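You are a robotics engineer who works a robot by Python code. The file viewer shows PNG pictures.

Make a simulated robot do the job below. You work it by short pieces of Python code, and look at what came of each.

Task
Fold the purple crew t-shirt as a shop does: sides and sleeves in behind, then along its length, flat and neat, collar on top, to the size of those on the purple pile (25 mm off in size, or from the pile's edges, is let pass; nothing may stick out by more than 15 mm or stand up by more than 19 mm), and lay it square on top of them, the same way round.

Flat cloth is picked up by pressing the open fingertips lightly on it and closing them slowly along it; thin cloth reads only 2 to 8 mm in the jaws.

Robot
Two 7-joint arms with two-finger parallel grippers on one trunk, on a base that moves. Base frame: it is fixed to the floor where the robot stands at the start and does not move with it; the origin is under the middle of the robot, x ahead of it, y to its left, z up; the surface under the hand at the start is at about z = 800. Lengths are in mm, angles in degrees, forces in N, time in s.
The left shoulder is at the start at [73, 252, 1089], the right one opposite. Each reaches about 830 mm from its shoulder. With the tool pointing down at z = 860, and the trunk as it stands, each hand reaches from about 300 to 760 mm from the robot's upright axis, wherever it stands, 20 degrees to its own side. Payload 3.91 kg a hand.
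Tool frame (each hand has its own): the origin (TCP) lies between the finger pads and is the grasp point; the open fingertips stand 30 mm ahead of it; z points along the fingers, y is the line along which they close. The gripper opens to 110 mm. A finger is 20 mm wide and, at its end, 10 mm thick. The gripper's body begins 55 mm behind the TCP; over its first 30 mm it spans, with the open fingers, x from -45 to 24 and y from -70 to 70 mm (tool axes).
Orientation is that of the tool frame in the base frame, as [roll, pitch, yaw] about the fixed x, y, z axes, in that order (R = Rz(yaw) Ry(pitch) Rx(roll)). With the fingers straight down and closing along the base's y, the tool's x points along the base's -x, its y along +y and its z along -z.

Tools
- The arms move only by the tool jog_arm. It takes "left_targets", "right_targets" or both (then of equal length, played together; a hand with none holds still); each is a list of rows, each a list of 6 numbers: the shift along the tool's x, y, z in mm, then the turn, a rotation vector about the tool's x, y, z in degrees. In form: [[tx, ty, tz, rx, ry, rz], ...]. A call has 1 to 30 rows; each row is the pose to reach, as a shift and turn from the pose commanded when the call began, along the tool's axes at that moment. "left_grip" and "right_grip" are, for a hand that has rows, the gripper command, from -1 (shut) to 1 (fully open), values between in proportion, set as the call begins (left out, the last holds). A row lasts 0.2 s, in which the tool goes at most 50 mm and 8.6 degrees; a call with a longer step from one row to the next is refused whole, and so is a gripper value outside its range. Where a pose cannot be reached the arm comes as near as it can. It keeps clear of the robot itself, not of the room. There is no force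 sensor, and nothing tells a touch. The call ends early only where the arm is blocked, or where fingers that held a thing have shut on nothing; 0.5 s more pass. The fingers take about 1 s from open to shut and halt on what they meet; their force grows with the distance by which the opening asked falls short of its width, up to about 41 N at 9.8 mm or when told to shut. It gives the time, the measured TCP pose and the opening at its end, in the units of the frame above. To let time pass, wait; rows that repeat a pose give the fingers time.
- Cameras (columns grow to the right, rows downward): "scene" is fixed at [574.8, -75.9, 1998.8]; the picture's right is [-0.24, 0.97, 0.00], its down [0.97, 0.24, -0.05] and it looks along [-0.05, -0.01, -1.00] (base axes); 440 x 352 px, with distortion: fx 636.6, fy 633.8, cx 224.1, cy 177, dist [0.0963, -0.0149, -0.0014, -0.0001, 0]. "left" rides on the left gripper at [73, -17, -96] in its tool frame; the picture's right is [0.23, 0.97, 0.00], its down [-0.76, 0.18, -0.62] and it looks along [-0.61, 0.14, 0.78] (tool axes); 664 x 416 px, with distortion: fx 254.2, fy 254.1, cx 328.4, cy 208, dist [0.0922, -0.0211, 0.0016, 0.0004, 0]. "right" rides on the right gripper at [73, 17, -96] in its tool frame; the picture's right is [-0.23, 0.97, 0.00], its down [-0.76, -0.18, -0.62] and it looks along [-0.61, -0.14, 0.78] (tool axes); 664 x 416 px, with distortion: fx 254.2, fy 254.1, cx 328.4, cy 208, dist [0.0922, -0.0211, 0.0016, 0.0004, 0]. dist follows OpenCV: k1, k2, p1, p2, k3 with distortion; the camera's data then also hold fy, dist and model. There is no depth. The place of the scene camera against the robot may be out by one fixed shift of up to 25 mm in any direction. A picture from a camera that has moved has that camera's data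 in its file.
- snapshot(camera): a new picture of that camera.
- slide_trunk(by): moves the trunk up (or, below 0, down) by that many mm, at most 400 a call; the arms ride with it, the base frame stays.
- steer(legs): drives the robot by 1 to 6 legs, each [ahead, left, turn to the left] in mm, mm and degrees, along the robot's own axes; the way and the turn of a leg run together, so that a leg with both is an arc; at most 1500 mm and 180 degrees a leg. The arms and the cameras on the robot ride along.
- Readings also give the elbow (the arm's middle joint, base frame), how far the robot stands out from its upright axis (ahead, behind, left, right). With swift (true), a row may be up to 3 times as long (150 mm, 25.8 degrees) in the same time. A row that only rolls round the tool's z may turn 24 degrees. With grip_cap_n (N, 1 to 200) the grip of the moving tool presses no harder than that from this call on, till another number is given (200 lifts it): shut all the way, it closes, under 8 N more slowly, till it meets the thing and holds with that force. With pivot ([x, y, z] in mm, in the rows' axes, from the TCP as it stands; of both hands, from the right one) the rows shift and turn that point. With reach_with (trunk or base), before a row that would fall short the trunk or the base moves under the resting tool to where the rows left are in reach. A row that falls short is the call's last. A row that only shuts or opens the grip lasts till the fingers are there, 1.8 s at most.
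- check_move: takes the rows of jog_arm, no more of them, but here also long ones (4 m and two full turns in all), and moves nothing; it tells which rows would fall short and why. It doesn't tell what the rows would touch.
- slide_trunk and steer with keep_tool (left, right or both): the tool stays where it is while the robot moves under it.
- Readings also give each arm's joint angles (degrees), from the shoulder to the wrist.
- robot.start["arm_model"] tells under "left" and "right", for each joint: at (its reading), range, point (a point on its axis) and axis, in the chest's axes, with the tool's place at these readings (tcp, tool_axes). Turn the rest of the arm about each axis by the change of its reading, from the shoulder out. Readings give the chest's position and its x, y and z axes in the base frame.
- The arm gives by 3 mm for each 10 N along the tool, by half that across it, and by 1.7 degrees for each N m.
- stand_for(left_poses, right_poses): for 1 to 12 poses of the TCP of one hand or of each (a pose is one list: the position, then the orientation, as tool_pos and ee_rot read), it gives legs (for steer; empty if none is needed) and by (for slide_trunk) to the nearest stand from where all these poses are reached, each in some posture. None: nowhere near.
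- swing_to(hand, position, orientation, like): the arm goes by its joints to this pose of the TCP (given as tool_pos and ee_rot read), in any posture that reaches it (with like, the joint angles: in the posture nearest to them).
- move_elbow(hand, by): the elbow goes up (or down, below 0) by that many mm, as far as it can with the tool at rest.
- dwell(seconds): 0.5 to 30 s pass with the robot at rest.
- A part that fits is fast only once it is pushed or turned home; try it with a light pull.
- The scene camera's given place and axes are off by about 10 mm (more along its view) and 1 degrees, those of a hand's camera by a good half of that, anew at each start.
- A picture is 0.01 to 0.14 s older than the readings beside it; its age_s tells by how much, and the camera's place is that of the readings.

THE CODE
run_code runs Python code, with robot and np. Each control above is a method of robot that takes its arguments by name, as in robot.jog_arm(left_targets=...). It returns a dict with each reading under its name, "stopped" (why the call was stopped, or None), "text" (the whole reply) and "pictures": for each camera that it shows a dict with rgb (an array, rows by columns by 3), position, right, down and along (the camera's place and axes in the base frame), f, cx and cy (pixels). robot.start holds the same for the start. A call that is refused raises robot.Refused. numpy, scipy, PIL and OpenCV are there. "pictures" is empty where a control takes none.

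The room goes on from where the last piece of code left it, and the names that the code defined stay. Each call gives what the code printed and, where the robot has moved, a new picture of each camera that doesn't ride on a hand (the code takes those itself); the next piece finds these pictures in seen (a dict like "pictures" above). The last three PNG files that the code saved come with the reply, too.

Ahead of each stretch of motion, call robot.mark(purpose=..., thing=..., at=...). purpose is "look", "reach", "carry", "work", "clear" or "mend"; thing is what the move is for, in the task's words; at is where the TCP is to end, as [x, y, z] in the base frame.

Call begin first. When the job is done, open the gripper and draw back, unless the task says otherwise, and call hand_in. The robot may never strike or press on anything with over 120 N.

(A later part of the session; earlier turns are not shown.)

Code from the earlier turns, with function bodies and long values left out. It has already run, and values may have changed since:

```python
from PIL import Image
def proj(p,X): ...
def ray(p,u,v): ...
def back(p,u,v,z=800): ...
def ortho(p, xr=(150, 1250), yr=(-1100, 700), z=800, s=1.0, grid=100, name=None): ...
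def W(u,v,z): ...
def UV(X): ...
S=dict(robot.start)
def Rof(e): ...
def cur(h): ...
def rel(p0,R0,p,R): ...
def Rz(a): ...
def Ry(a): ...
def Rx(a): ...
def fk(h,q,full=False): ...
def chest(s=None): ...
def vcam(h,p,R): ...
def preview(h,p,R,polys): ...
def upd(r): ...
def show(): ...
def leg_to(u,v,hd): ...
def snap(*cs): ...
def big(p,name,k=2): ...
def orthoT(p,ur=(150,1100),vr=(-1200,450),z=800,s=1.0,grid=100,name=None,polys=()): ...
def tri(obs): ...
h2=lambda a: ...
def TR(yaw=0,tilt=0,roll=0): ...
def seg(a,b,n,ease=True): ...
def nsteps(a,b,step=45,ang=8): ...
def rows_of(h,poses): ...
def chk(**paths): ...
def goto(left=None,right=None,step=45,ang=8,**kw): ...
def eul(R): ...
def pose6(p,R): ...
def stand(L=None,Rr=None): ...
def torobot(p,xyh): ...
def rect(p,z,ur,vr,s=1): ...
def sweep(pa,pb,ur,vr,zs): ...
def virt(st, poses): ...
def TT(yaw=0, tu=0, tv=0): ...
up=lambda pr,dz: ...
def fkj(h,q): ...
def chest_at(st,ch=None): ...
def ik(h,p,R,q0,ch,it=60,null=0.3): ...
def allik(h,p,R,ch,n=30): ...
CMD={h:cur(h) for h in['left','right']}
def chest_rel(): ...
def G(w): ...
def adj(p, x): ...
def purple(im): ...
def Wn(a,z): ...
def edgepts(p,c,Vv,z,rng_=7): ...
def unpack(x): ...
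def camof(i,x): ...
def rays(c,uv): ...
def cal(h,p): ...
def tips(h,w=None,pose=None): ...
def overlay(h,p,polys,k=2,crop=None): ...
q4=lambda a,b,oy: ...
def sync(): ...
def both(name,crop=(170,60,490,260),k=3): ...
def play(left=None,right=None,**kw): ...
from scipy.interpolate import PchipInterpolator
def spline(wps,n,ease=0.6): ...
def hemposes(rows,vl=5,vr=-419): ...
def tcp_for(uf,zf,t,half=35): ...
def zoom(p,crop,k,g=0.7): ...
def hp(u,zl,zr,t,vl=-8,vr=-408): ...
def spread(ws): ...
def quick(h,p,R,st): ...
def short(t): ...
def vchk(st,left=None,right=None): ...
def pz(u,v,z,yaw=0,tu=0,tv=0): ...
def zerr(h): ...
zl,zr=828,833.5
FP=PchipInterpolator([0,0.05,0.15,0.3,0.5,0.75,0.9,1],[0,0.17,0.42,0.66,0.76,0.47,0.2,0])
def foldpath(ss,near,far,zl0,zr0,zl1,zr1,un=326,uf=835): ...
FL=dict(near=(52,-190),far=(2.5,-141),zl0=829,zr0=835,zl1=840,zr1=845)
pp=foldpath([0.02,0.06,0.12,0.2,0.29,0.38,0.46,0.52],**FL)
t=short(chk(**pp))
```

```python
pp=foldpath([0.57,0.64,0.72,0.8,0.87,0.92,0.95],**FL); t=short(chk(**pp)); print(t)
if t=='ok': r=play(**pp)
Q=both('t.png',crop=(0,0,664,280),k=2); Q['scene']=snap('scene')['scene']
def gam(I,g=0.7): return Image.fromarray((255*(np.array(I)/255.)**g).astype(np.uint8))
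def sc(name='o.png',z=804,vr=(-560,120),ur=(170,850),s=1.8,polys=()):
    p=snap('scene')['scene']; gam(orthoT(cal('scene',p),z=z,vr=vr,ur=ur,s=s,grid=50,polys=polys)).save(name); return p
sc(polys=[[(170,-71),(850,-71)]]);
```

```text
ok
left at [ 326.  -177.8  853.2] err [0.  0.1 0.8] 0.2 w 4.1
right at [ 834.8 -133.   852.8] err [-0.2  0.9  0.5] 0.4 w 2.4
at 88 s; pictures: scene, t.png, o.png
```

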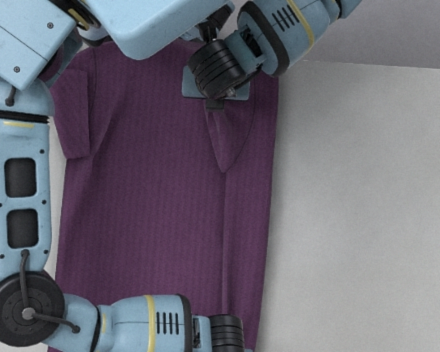

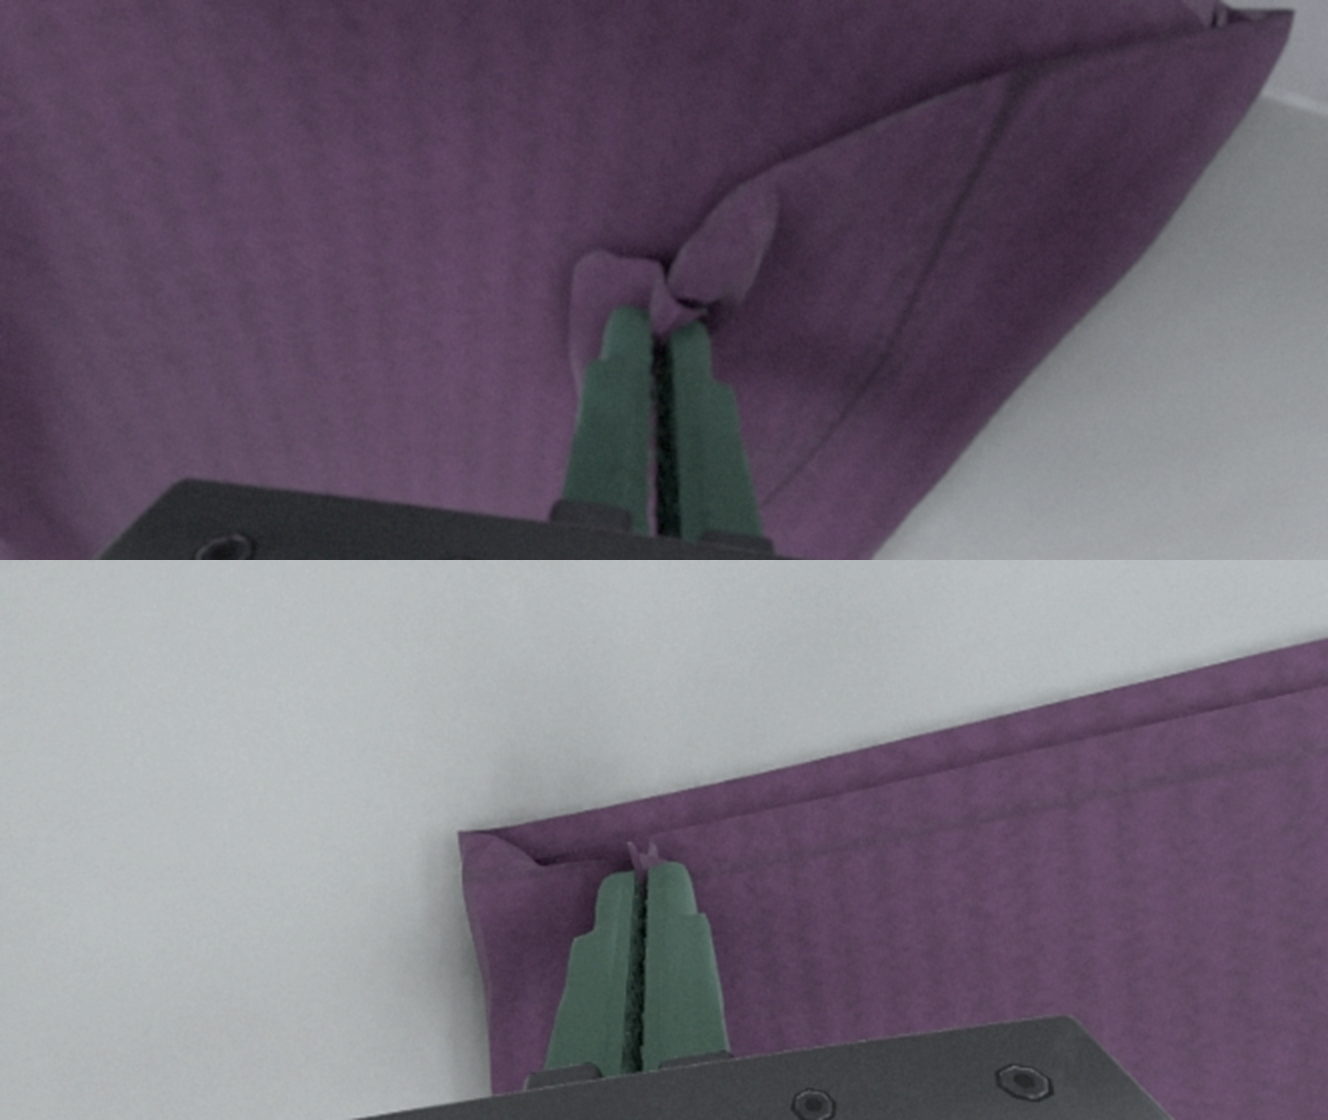

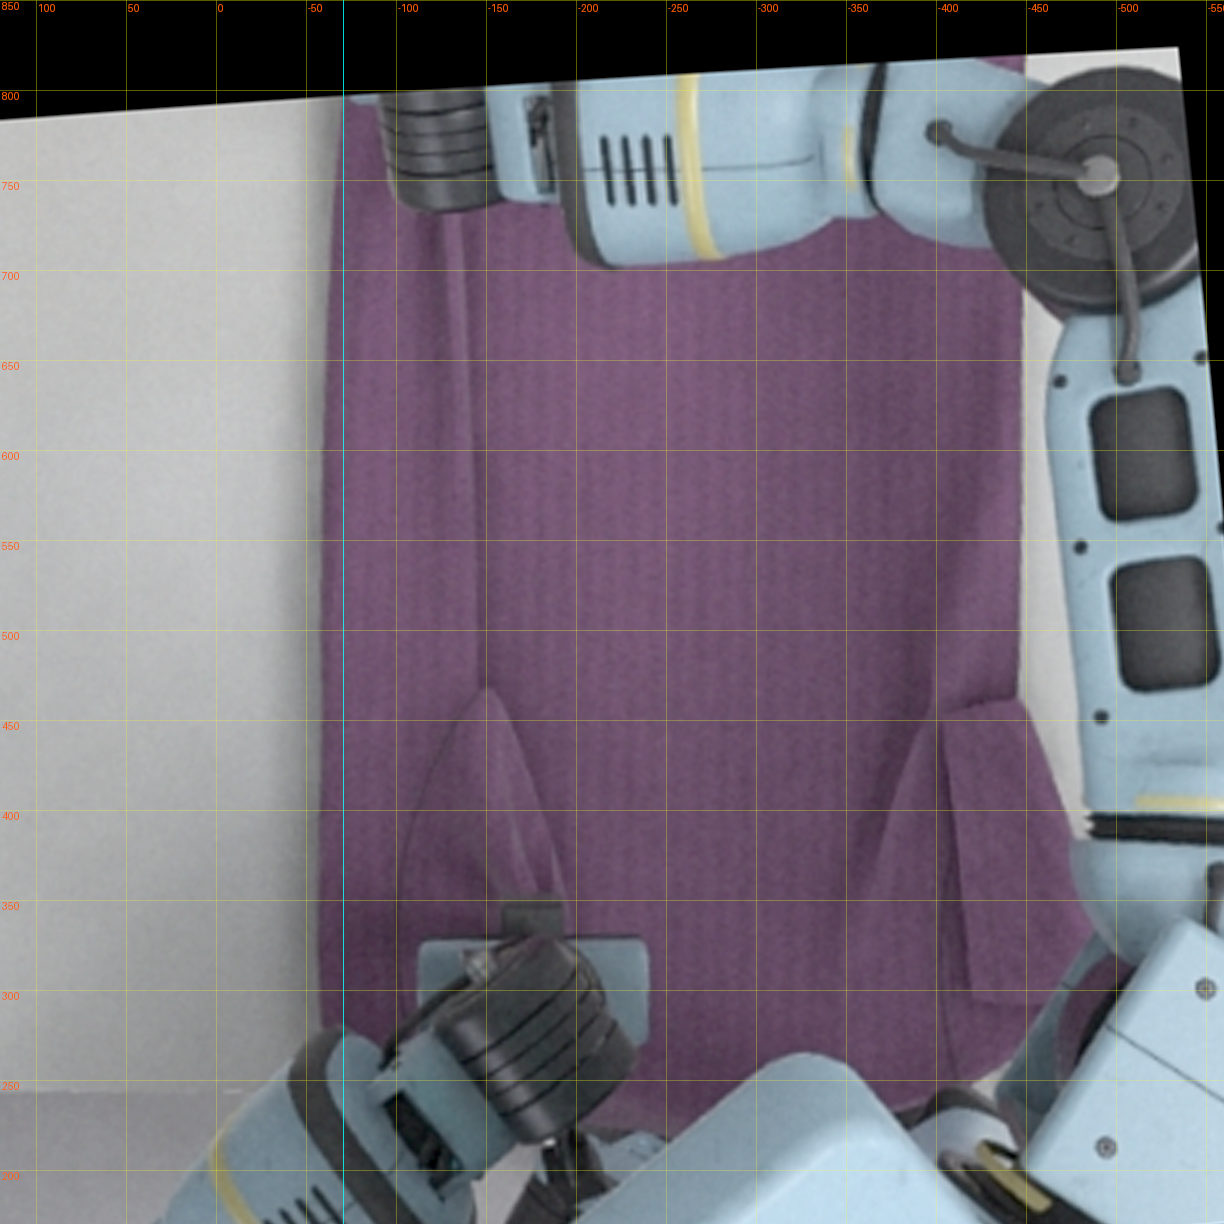

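```python
r=play(left=[pz(326,-188,852),pz(326,-199,849),pz(326,-206,843)],right=[pz(835,-134,851,180,30),pz(835,-135,848,180,30),pz(835,-136,845,180,30)])
Q=both('t.png',crop=(0,0,664,280),k=2)
sc(polys=[[(170,-71),(850,-71)]]);
```

```text
left at [ 326.1 -205.6  844. ] err [0.1 0.4 1. ] 0.2 w 4.1
right at [ 834.6 -136.   845.8] err [-0.4  0.   0.8] 0.4 w 2.4
at 89 s; pictures: scene, t.png, o.png
```

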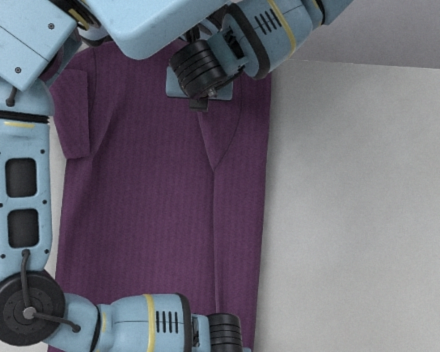

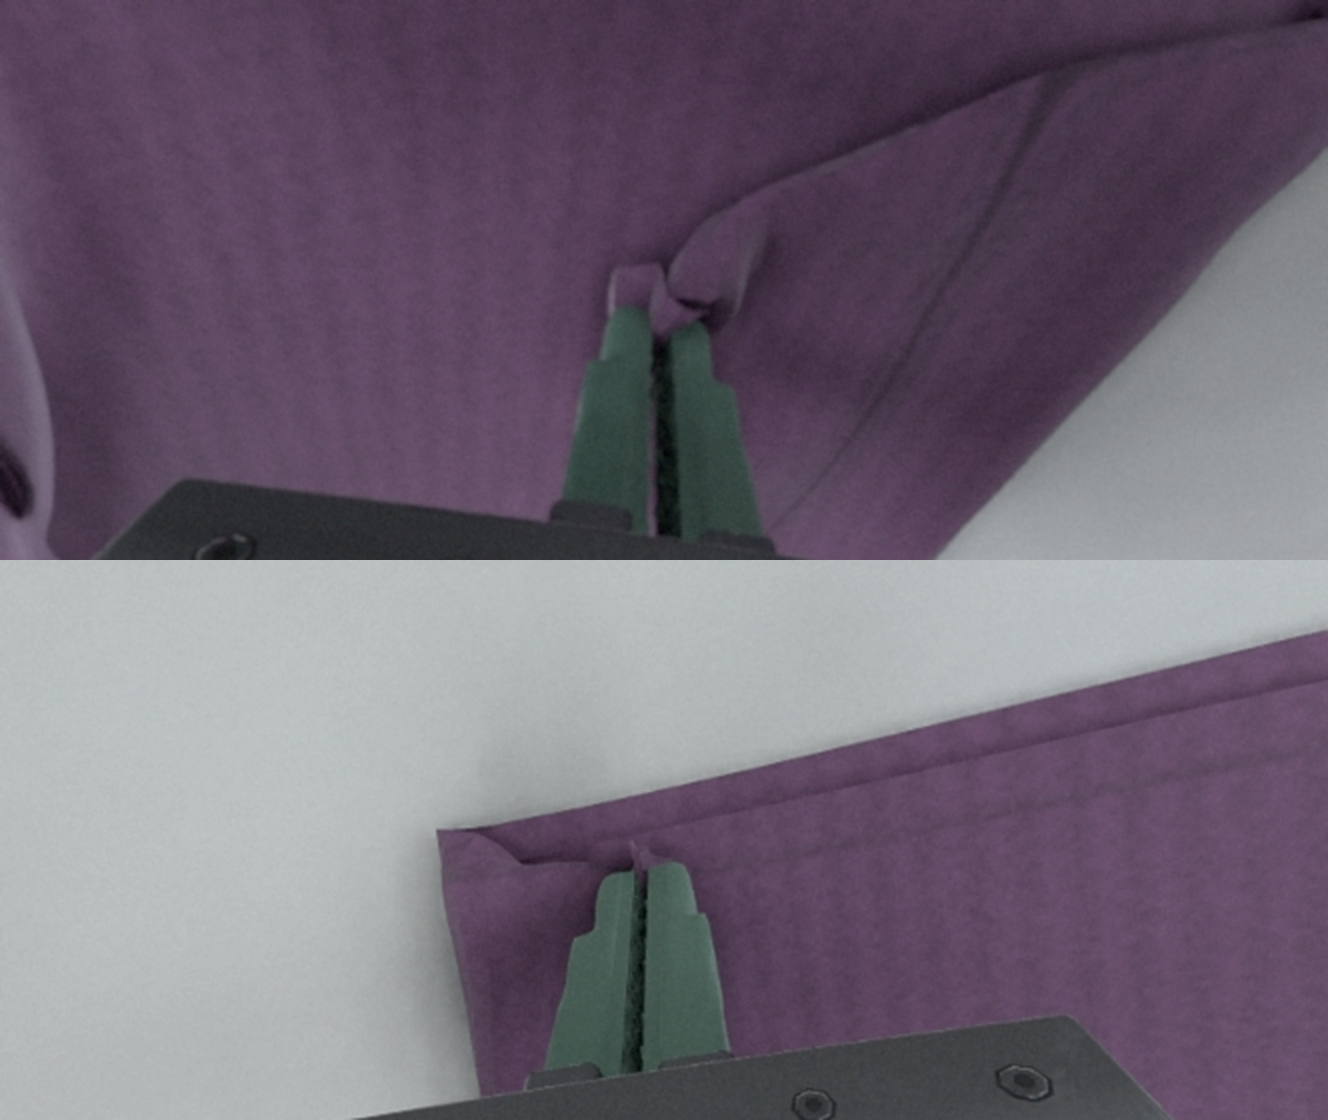

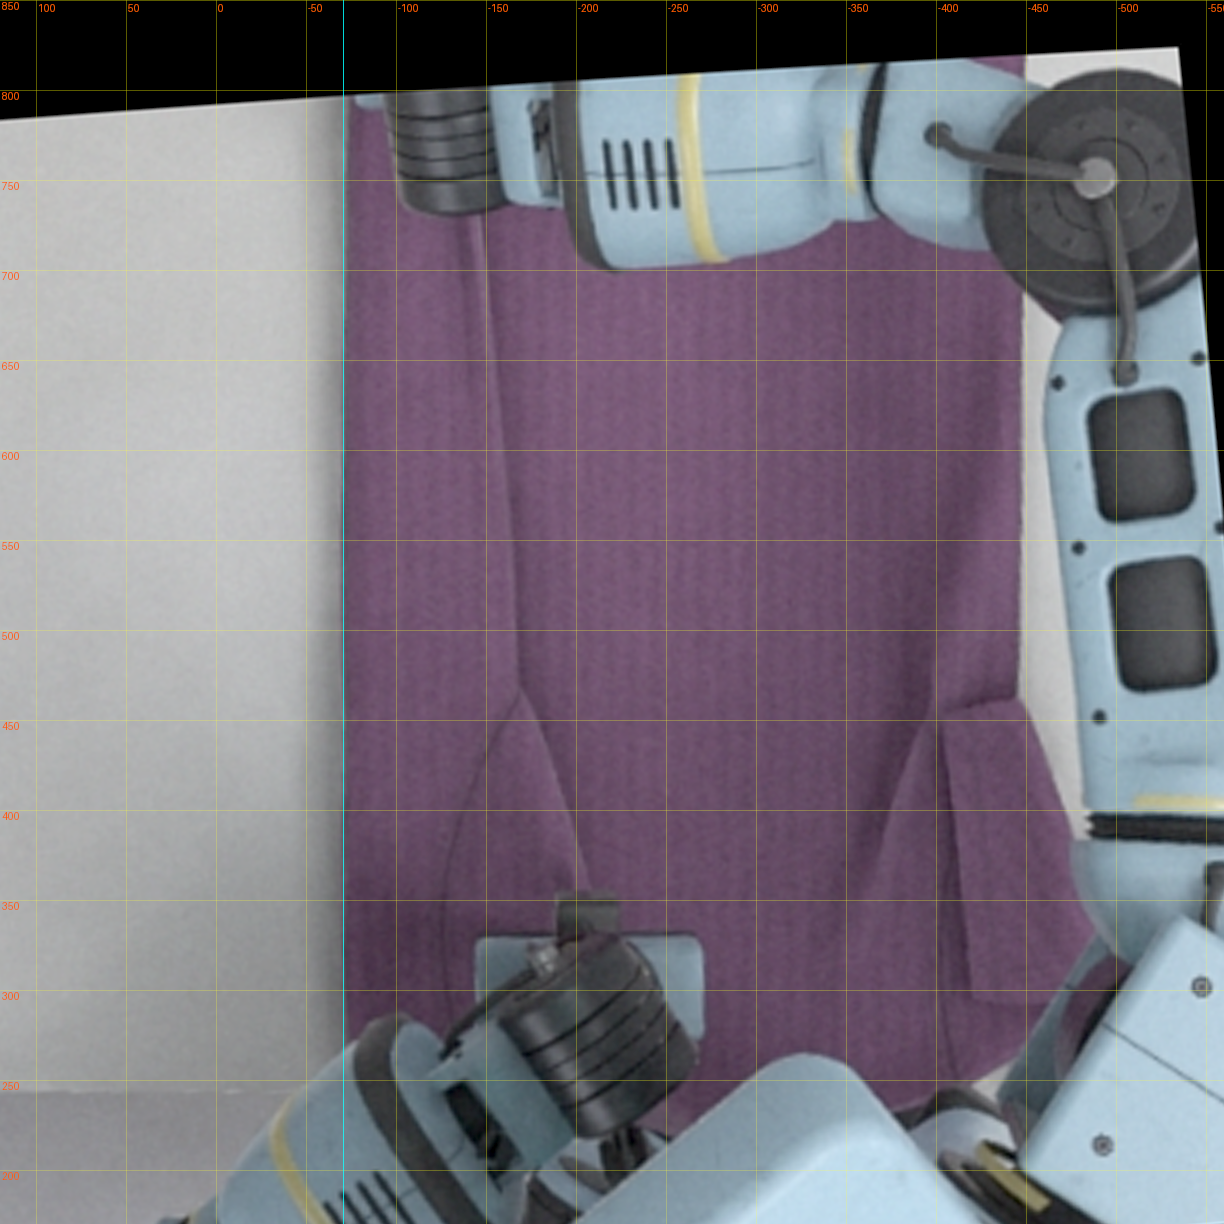

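```python
robot.mark(purpose='clear',thing='left side of the t-shirt',at=list(W(326,-222,840)))
r=play(left=[pz(326,-215,840),pz(326,-221,837)],right=[pz(835,-145,843,180,30),pz(835,-151,840.5,180,30)],left_grip=G(34),right_grip=G(32))
Q=both('t.png',crop=(130,40,530,280),k=3)
```

```text
left at [ 325.5 -221.1  837.9] err [-0.5 -0.1  0.9] 0.2 w 34.0
right at [ 834.6 -150.2  841.5] err [-0.4  0.8  1. ] 0.3 w 32.3
at 90 s; pictures: scene, t.png
```

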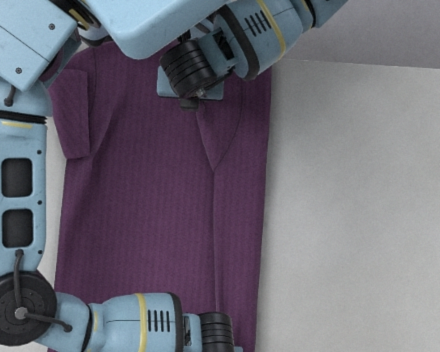

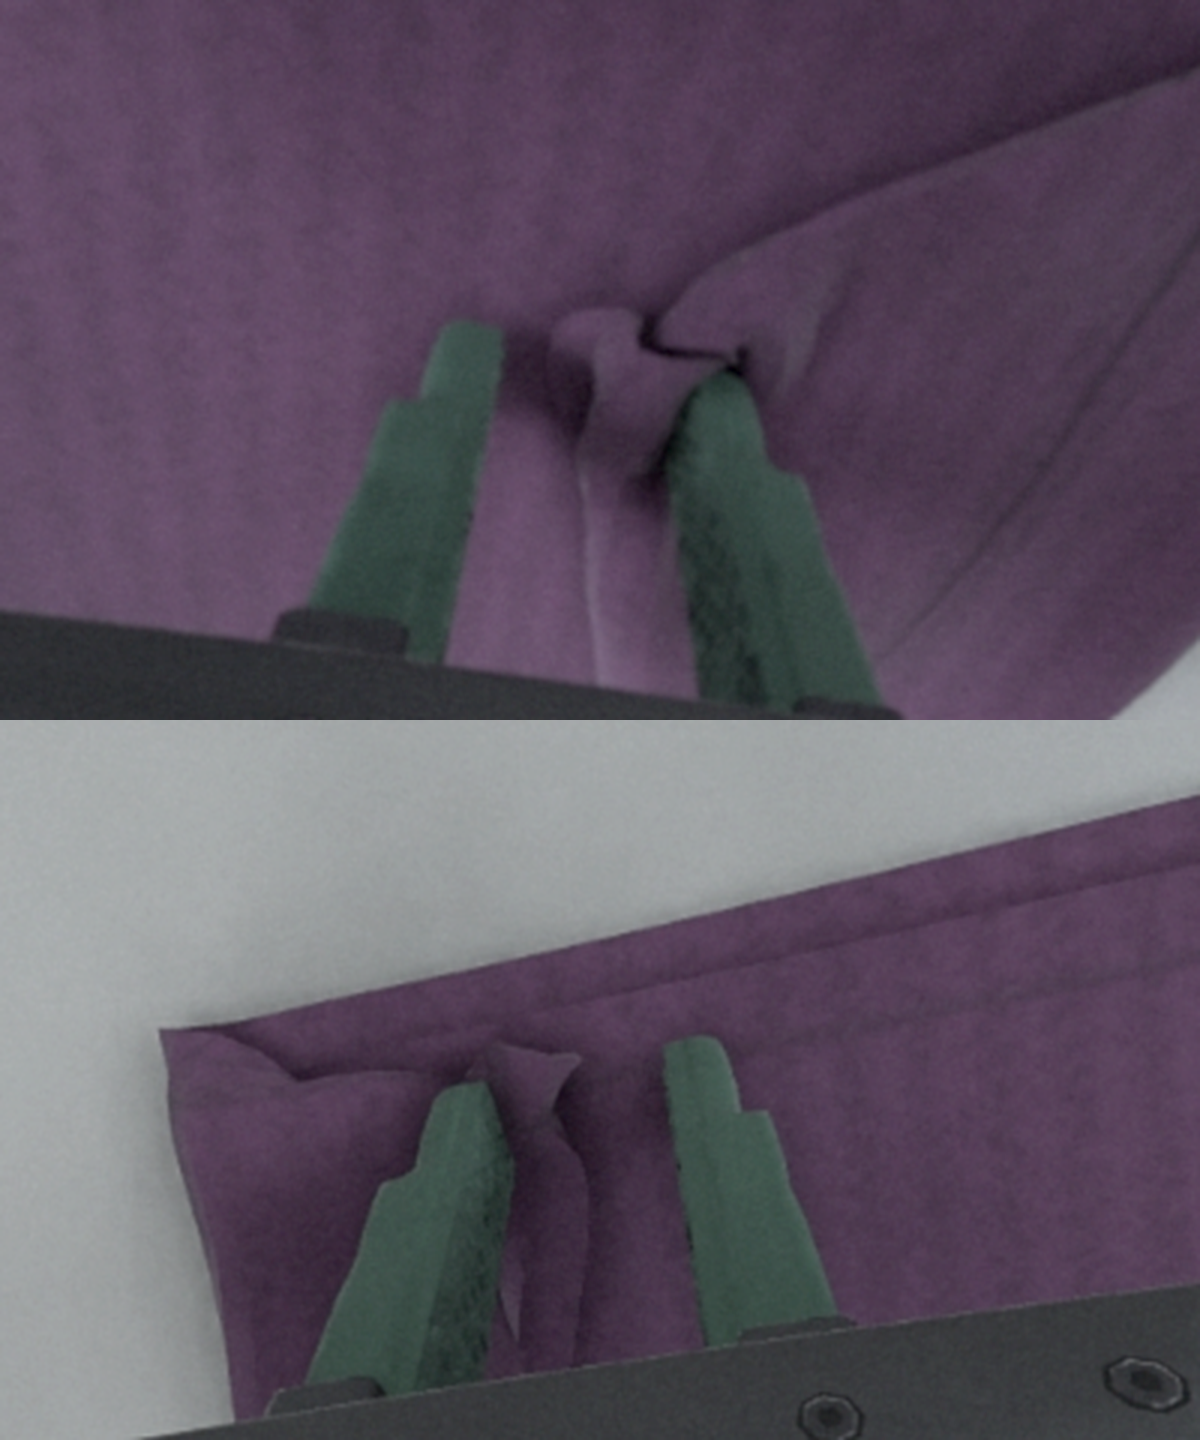

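```python
robot.mark(purpose='work',thing='smooth the folded-in left side',at=list(W(322,-168,830)))
r=play(left=[pz(326,-220,850),pz(325,-205,864),pz(323,-180,864),pz(322,-168,856,0,0,-1.5)],right=[pz(835,-149,853,180,30),pz(832,-135,868,180,30),pz(828,-114,868,180,30),pz(826,-103,860,180,30,-1.5)])
Q=both('t.png',crop=(130,40,530,280),k=3)
a=orthoT(cal('left',Q['left']),z=808,vr=(-280,-60),ur=(230,420),s=3,grid=20); b=orthoT(cal('right',Q['right']),z=811,vr=(-240,-40),ur=(720,910),s=3,grid=20)
gam(np.hstack([a,b])).save('o.png')
```

```text
left at [ 321.4 -167.9  856.8] err [-0.6  0.1  0.8] 0.2 w 34.0
right at [ 825.3 -102.3  860.6] err [-0.7  0.7  0.6] 0.1 w 32.3
at 92 s; pictures: scene, t.png, o.png
```

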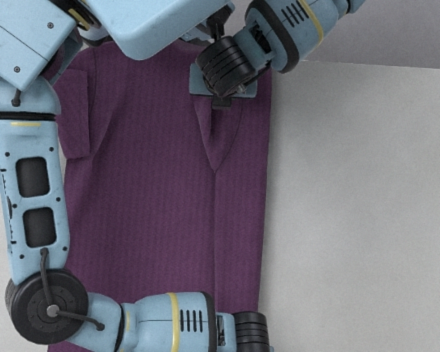

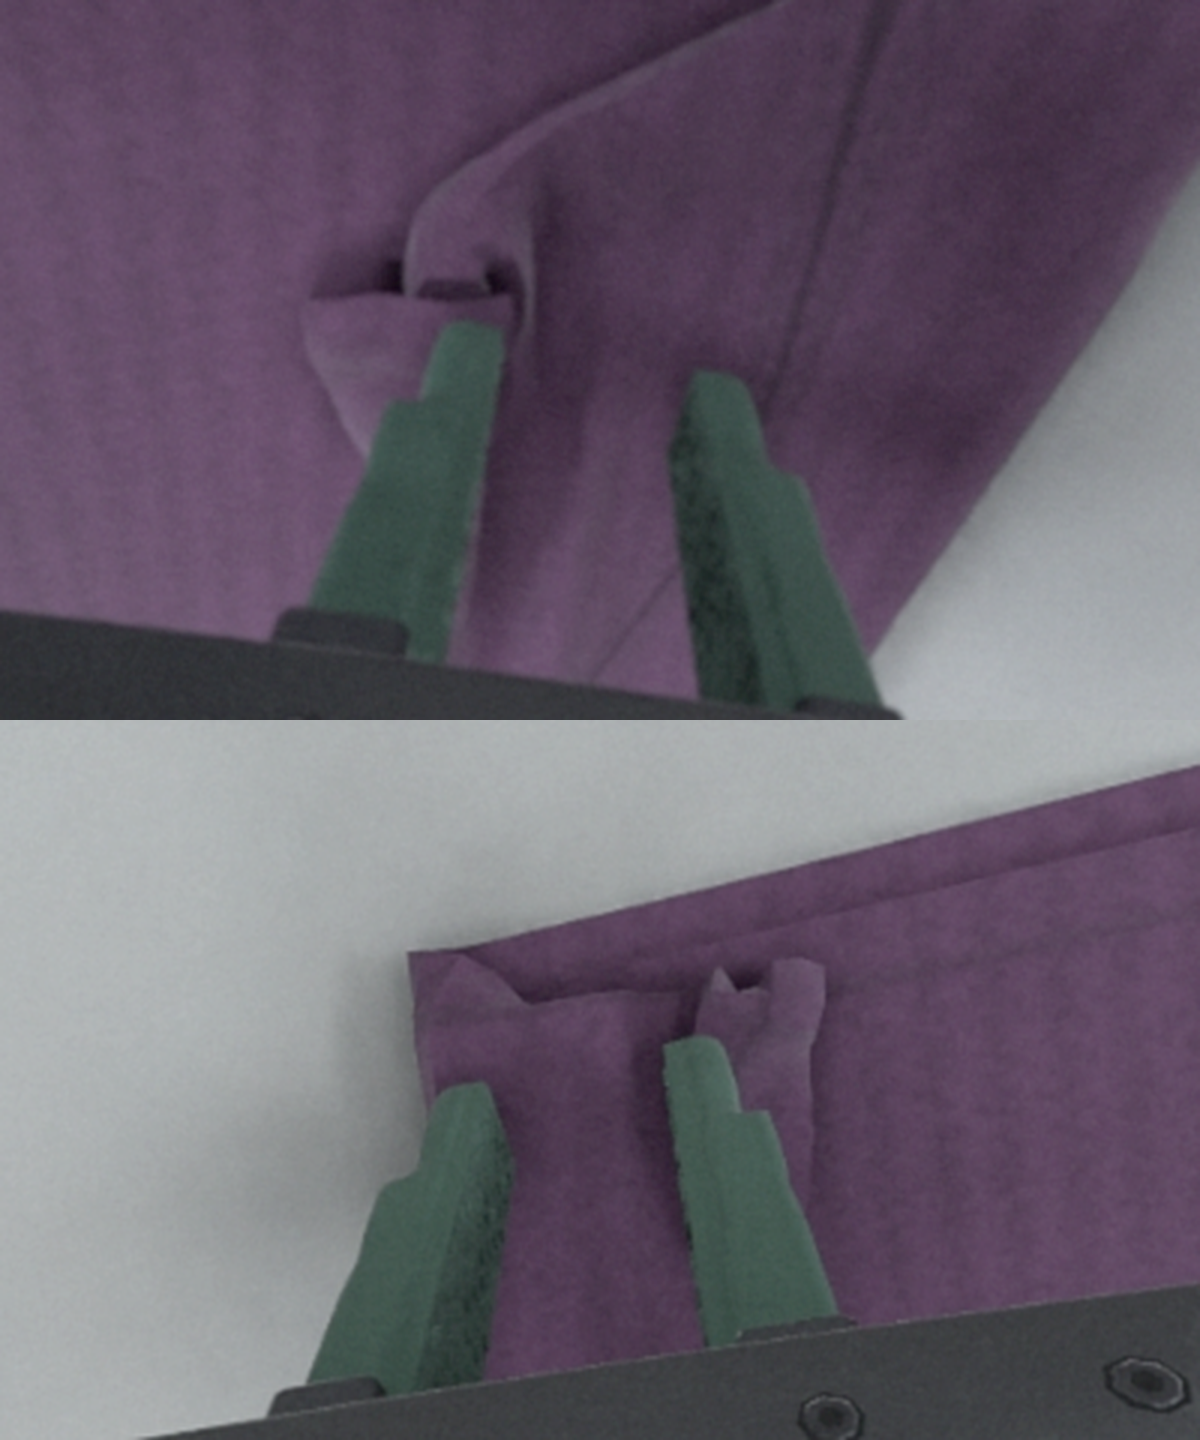

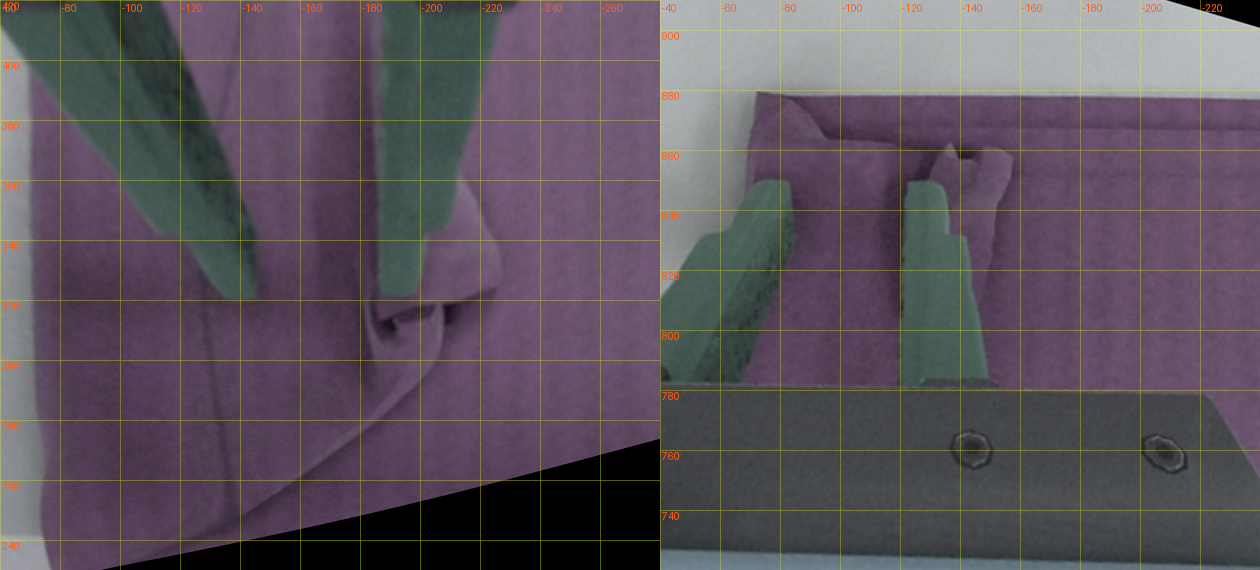

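```python
r=play(left=[pz(320,-163,848,0,0,-1.5),pz(319,-160,839,0,0,-1.5),pz(319,-160,832,0,0,-1.5),pz(319,-160,829.5,0,0,-1.5)],right=[pz(826,-103,852,180,30,-1.5),pz(826,-103,844,180,30,-1.5),pz(826,-103,838,180,30,-1.5),pz(826,-103,835,180,30,-1.5)],left_grip=G(12),right_grip=G(12))
Q=both('t.png',crop=(130,40,530,280),k=3)
```

```text
left at [ 319.1 -160.7  834.6] err [ 0.1 -0.7  5.1] 0.5 w 11.9
right at [ 825.4 -102.1  839. ] err [-0.6  0.9  4. ] 0.2 w 12.2
at 93 s; pictures: scene, t.png
```

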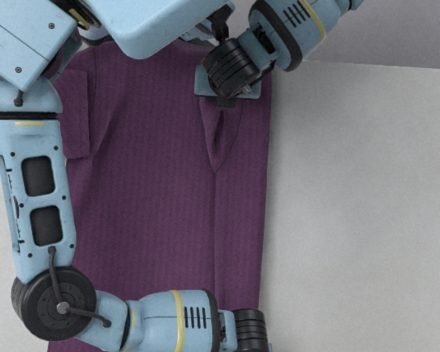

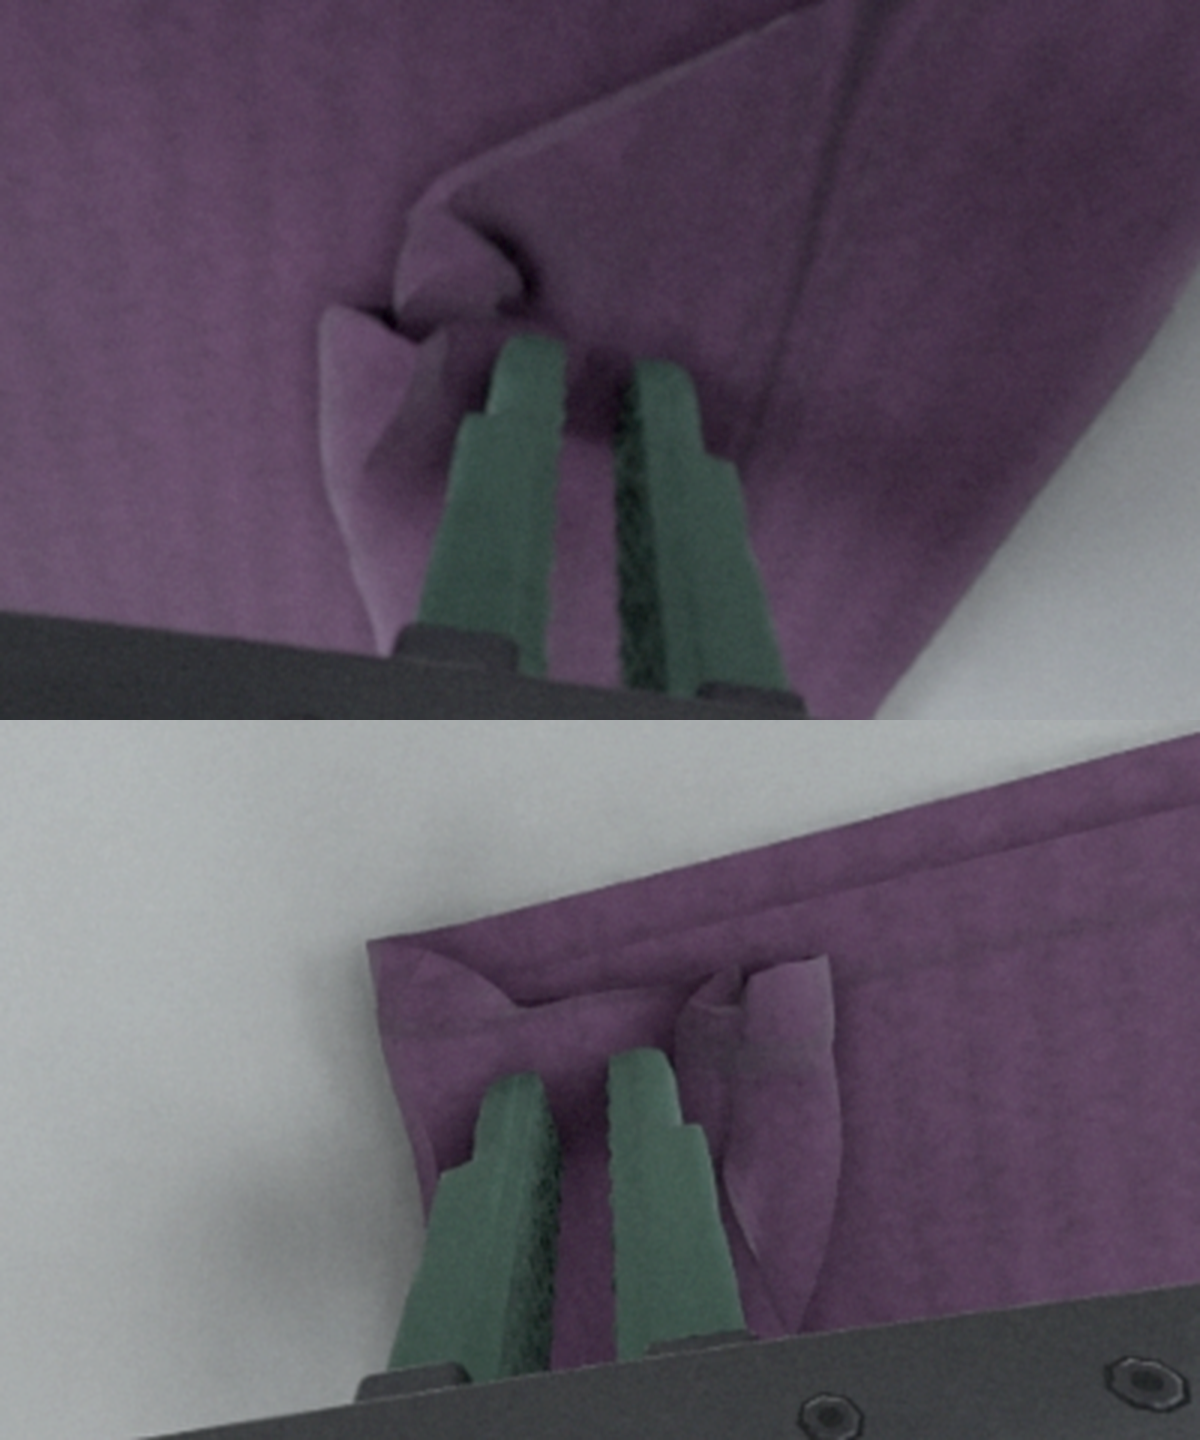

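```python
def spread2(ws,vl,vr,zl,zr,sg,ul=319,ur=826):
    for w in ws:
        d=(w-12)/2; dz=d*np.sin(np.radians(1.5))
        r=play(left=[pz(ul,vl+sg*d,zl+dz,0,0,1.5*sg)],right=[pz(ur,vr+sg*d,zr+dz,180,30,1.5*sg)],left_grip=G(w),right_grip=G(w))
spread2([28,44],-160,-103,831,836,-1)
Q=both('t.png',crop=(130,40,530,280),k=3)
```

```text
left at [ 318.8 -167.2  834.7] err [-0.2  0.8  3.5] 0.4 w 27.9
right at [ 824.8 -108.9  839.4] err [-1.2  2.1  3.2] 0.6 w 28.2
left at [ 318.6 -175.6  834.8] err [-0.4  0.4  3.4] 0.4 w 43.5
right at [ 825.  -117.2  839.5] err [-1.   1.8  3.1] 0.4 w 44.2
at 95 s; pictures: scene, t.png
```

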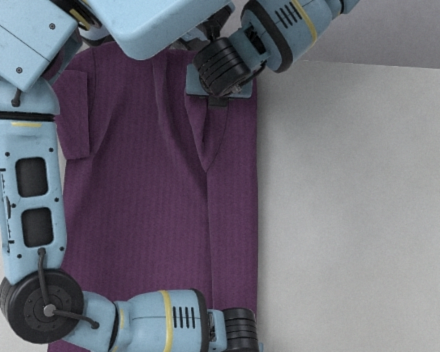

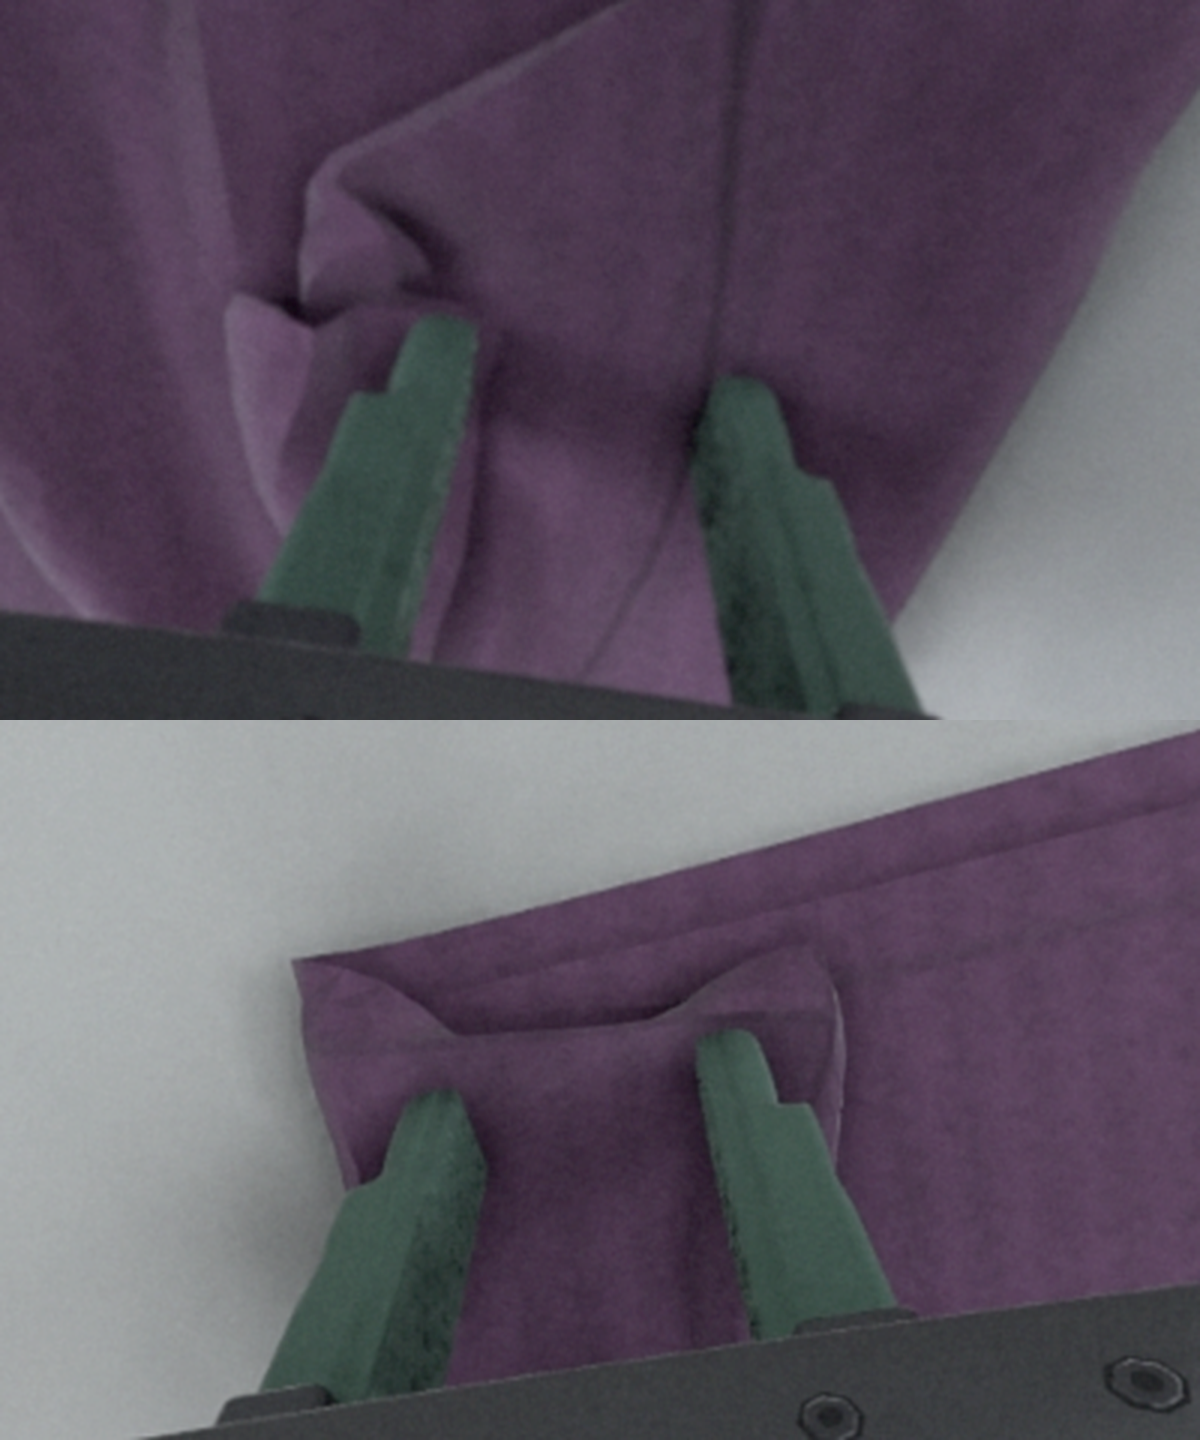

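```python
robot.mark(purpose='mend',thing='dragged sleeve end of the t-shirt',at=list(W(319,-160,831)))
for wl,wr in[(28,60),(12,76)]:
    dl=(wl-12)/2; dr=(wr-12)/2
    r=play(left=[pz(319,-160-dl,831+dl*0.026,0,0,-1.5)],right=[pz(826,-103-dr,836+dr*0.026,180,30,-1.5)],left_grip=G(wl),right_grip=G(wr))
Q=both('t.png',crop=(130,40,530,280),k=3); sc(polys=[[(170,-71),(850,-71)]]);
```

```text
left at [ 318.3 -169.5  834.7] err [-0.7 -1.5  3.5] 0.7 w 27.9
right at [ 825.2 -126.1  839.7] err [-0.8  0.9  3.1] 0.5 w 60.2
left at [ 318.4 -161.7  835.1] err [-0.6 -1.7  4.1] 0.8 w 12.6
right at [ 825.2 -133.4  840. ] err [-0.8  1.6  3.2] 0.7 w 76.2
at 96 s; pictures: scene, t.png, o.png
```

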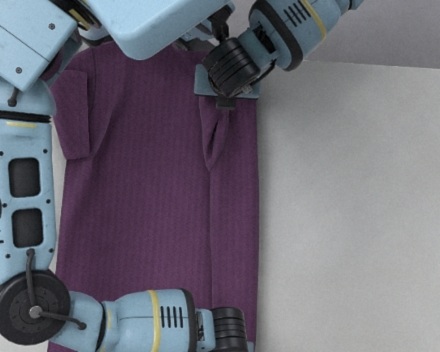

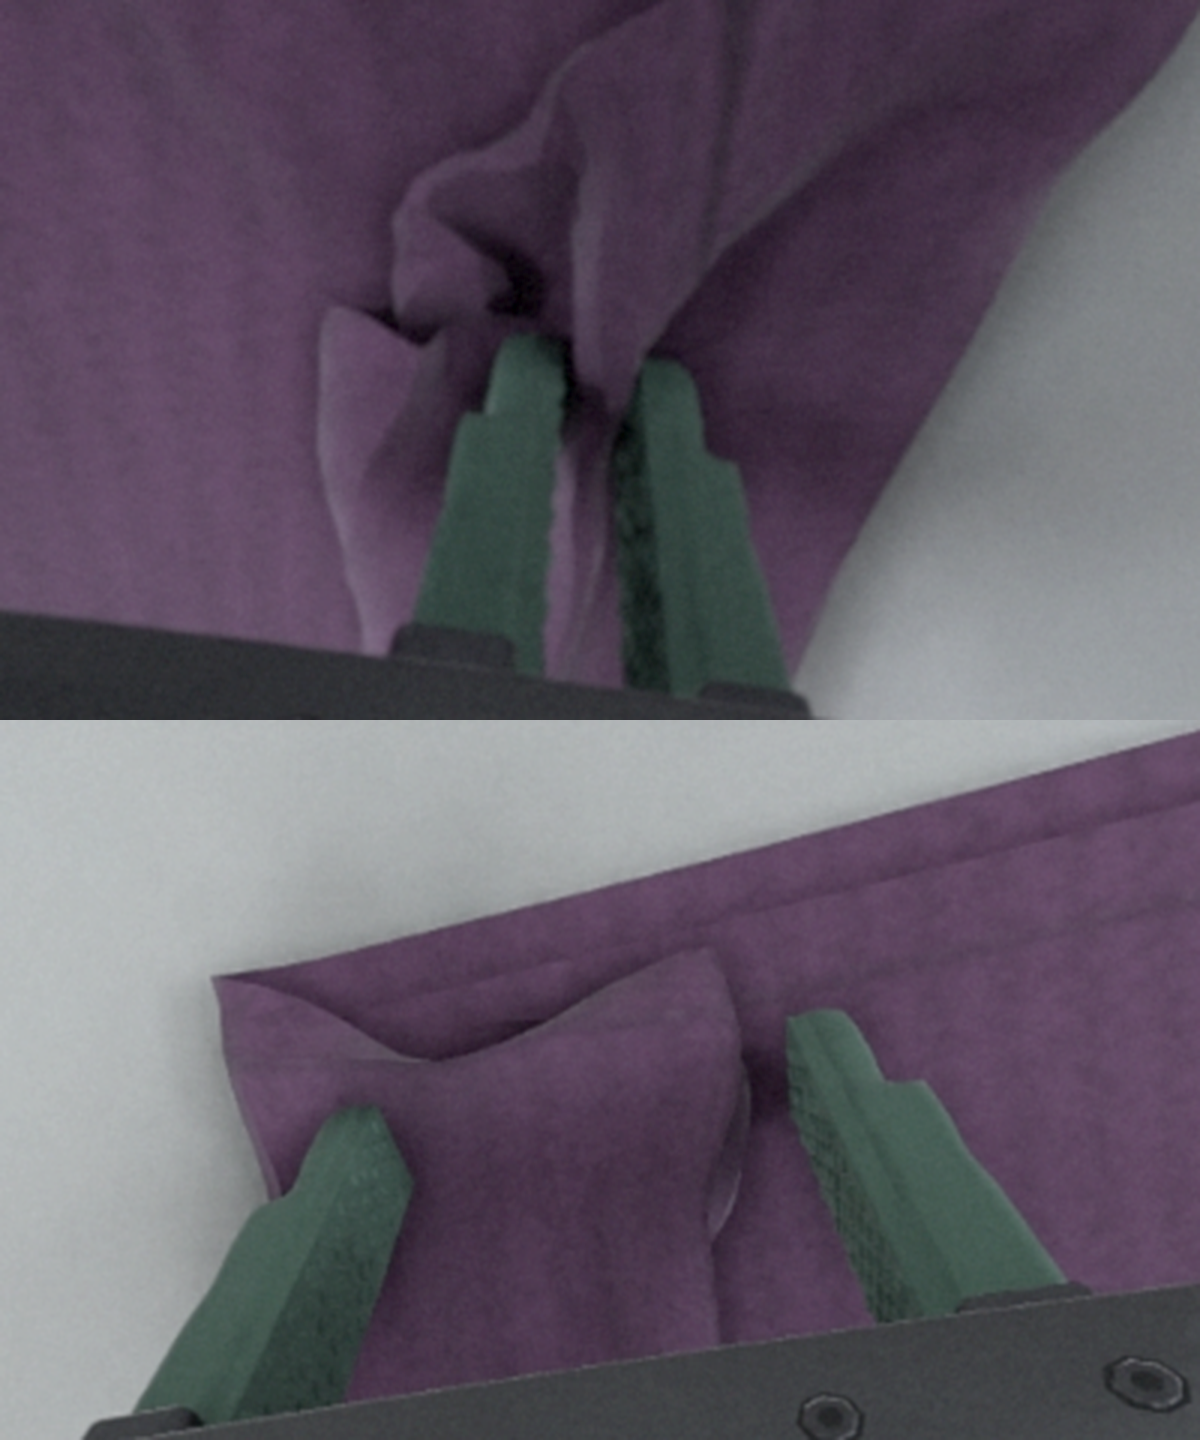

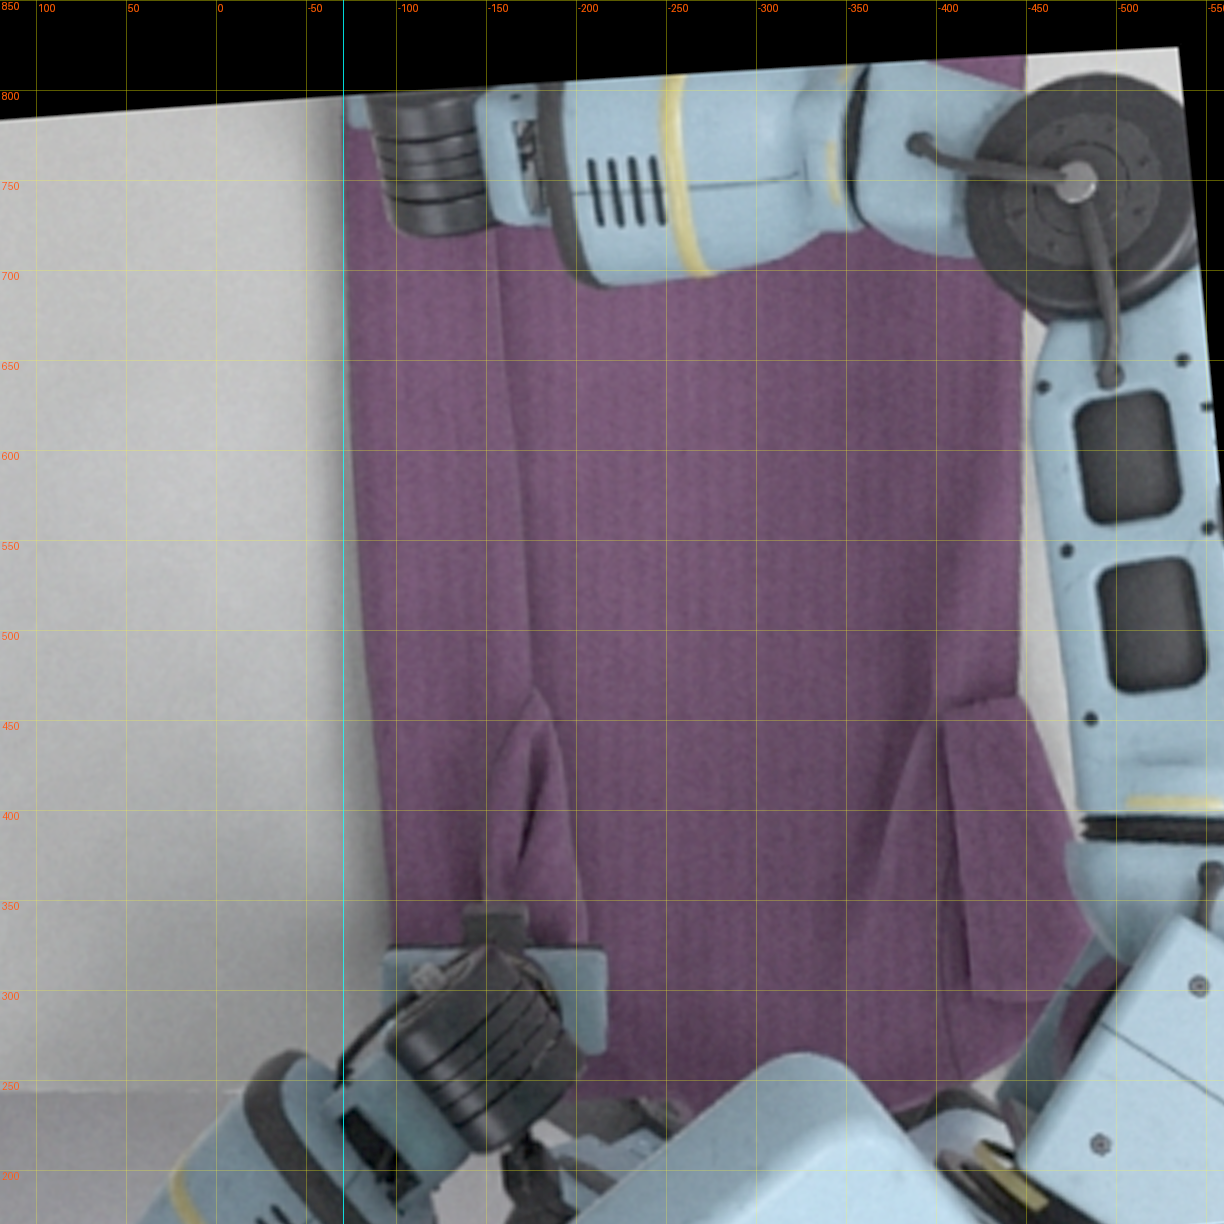

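```python
for wl in[24,36,48]:
    dl=(wl-12)/2
    r=play(left=[pz(319,-160+dl,831.5,0,0,-2.5)],left_grip=G(wl))
Q=both('t.png',crop=(130,0,530,240),k=3); sc(polys=[[(170,-71),(850,-71)]]);
```

```text
left at [ 318.4 -155.4  834.5] err [-0.6 -1.4  3. ] 0.5 w 23.8
left at [ 318.3 -149.4  834.6] err [-0.7 -1.4  3.1] 0.4 w 36.0
left at [ 318.4 -142.8  834.4] err [-0.6 -0.8  2.9] 0.6 w 47.9
at 99 s; pictures: scene, t.png, o.png
```

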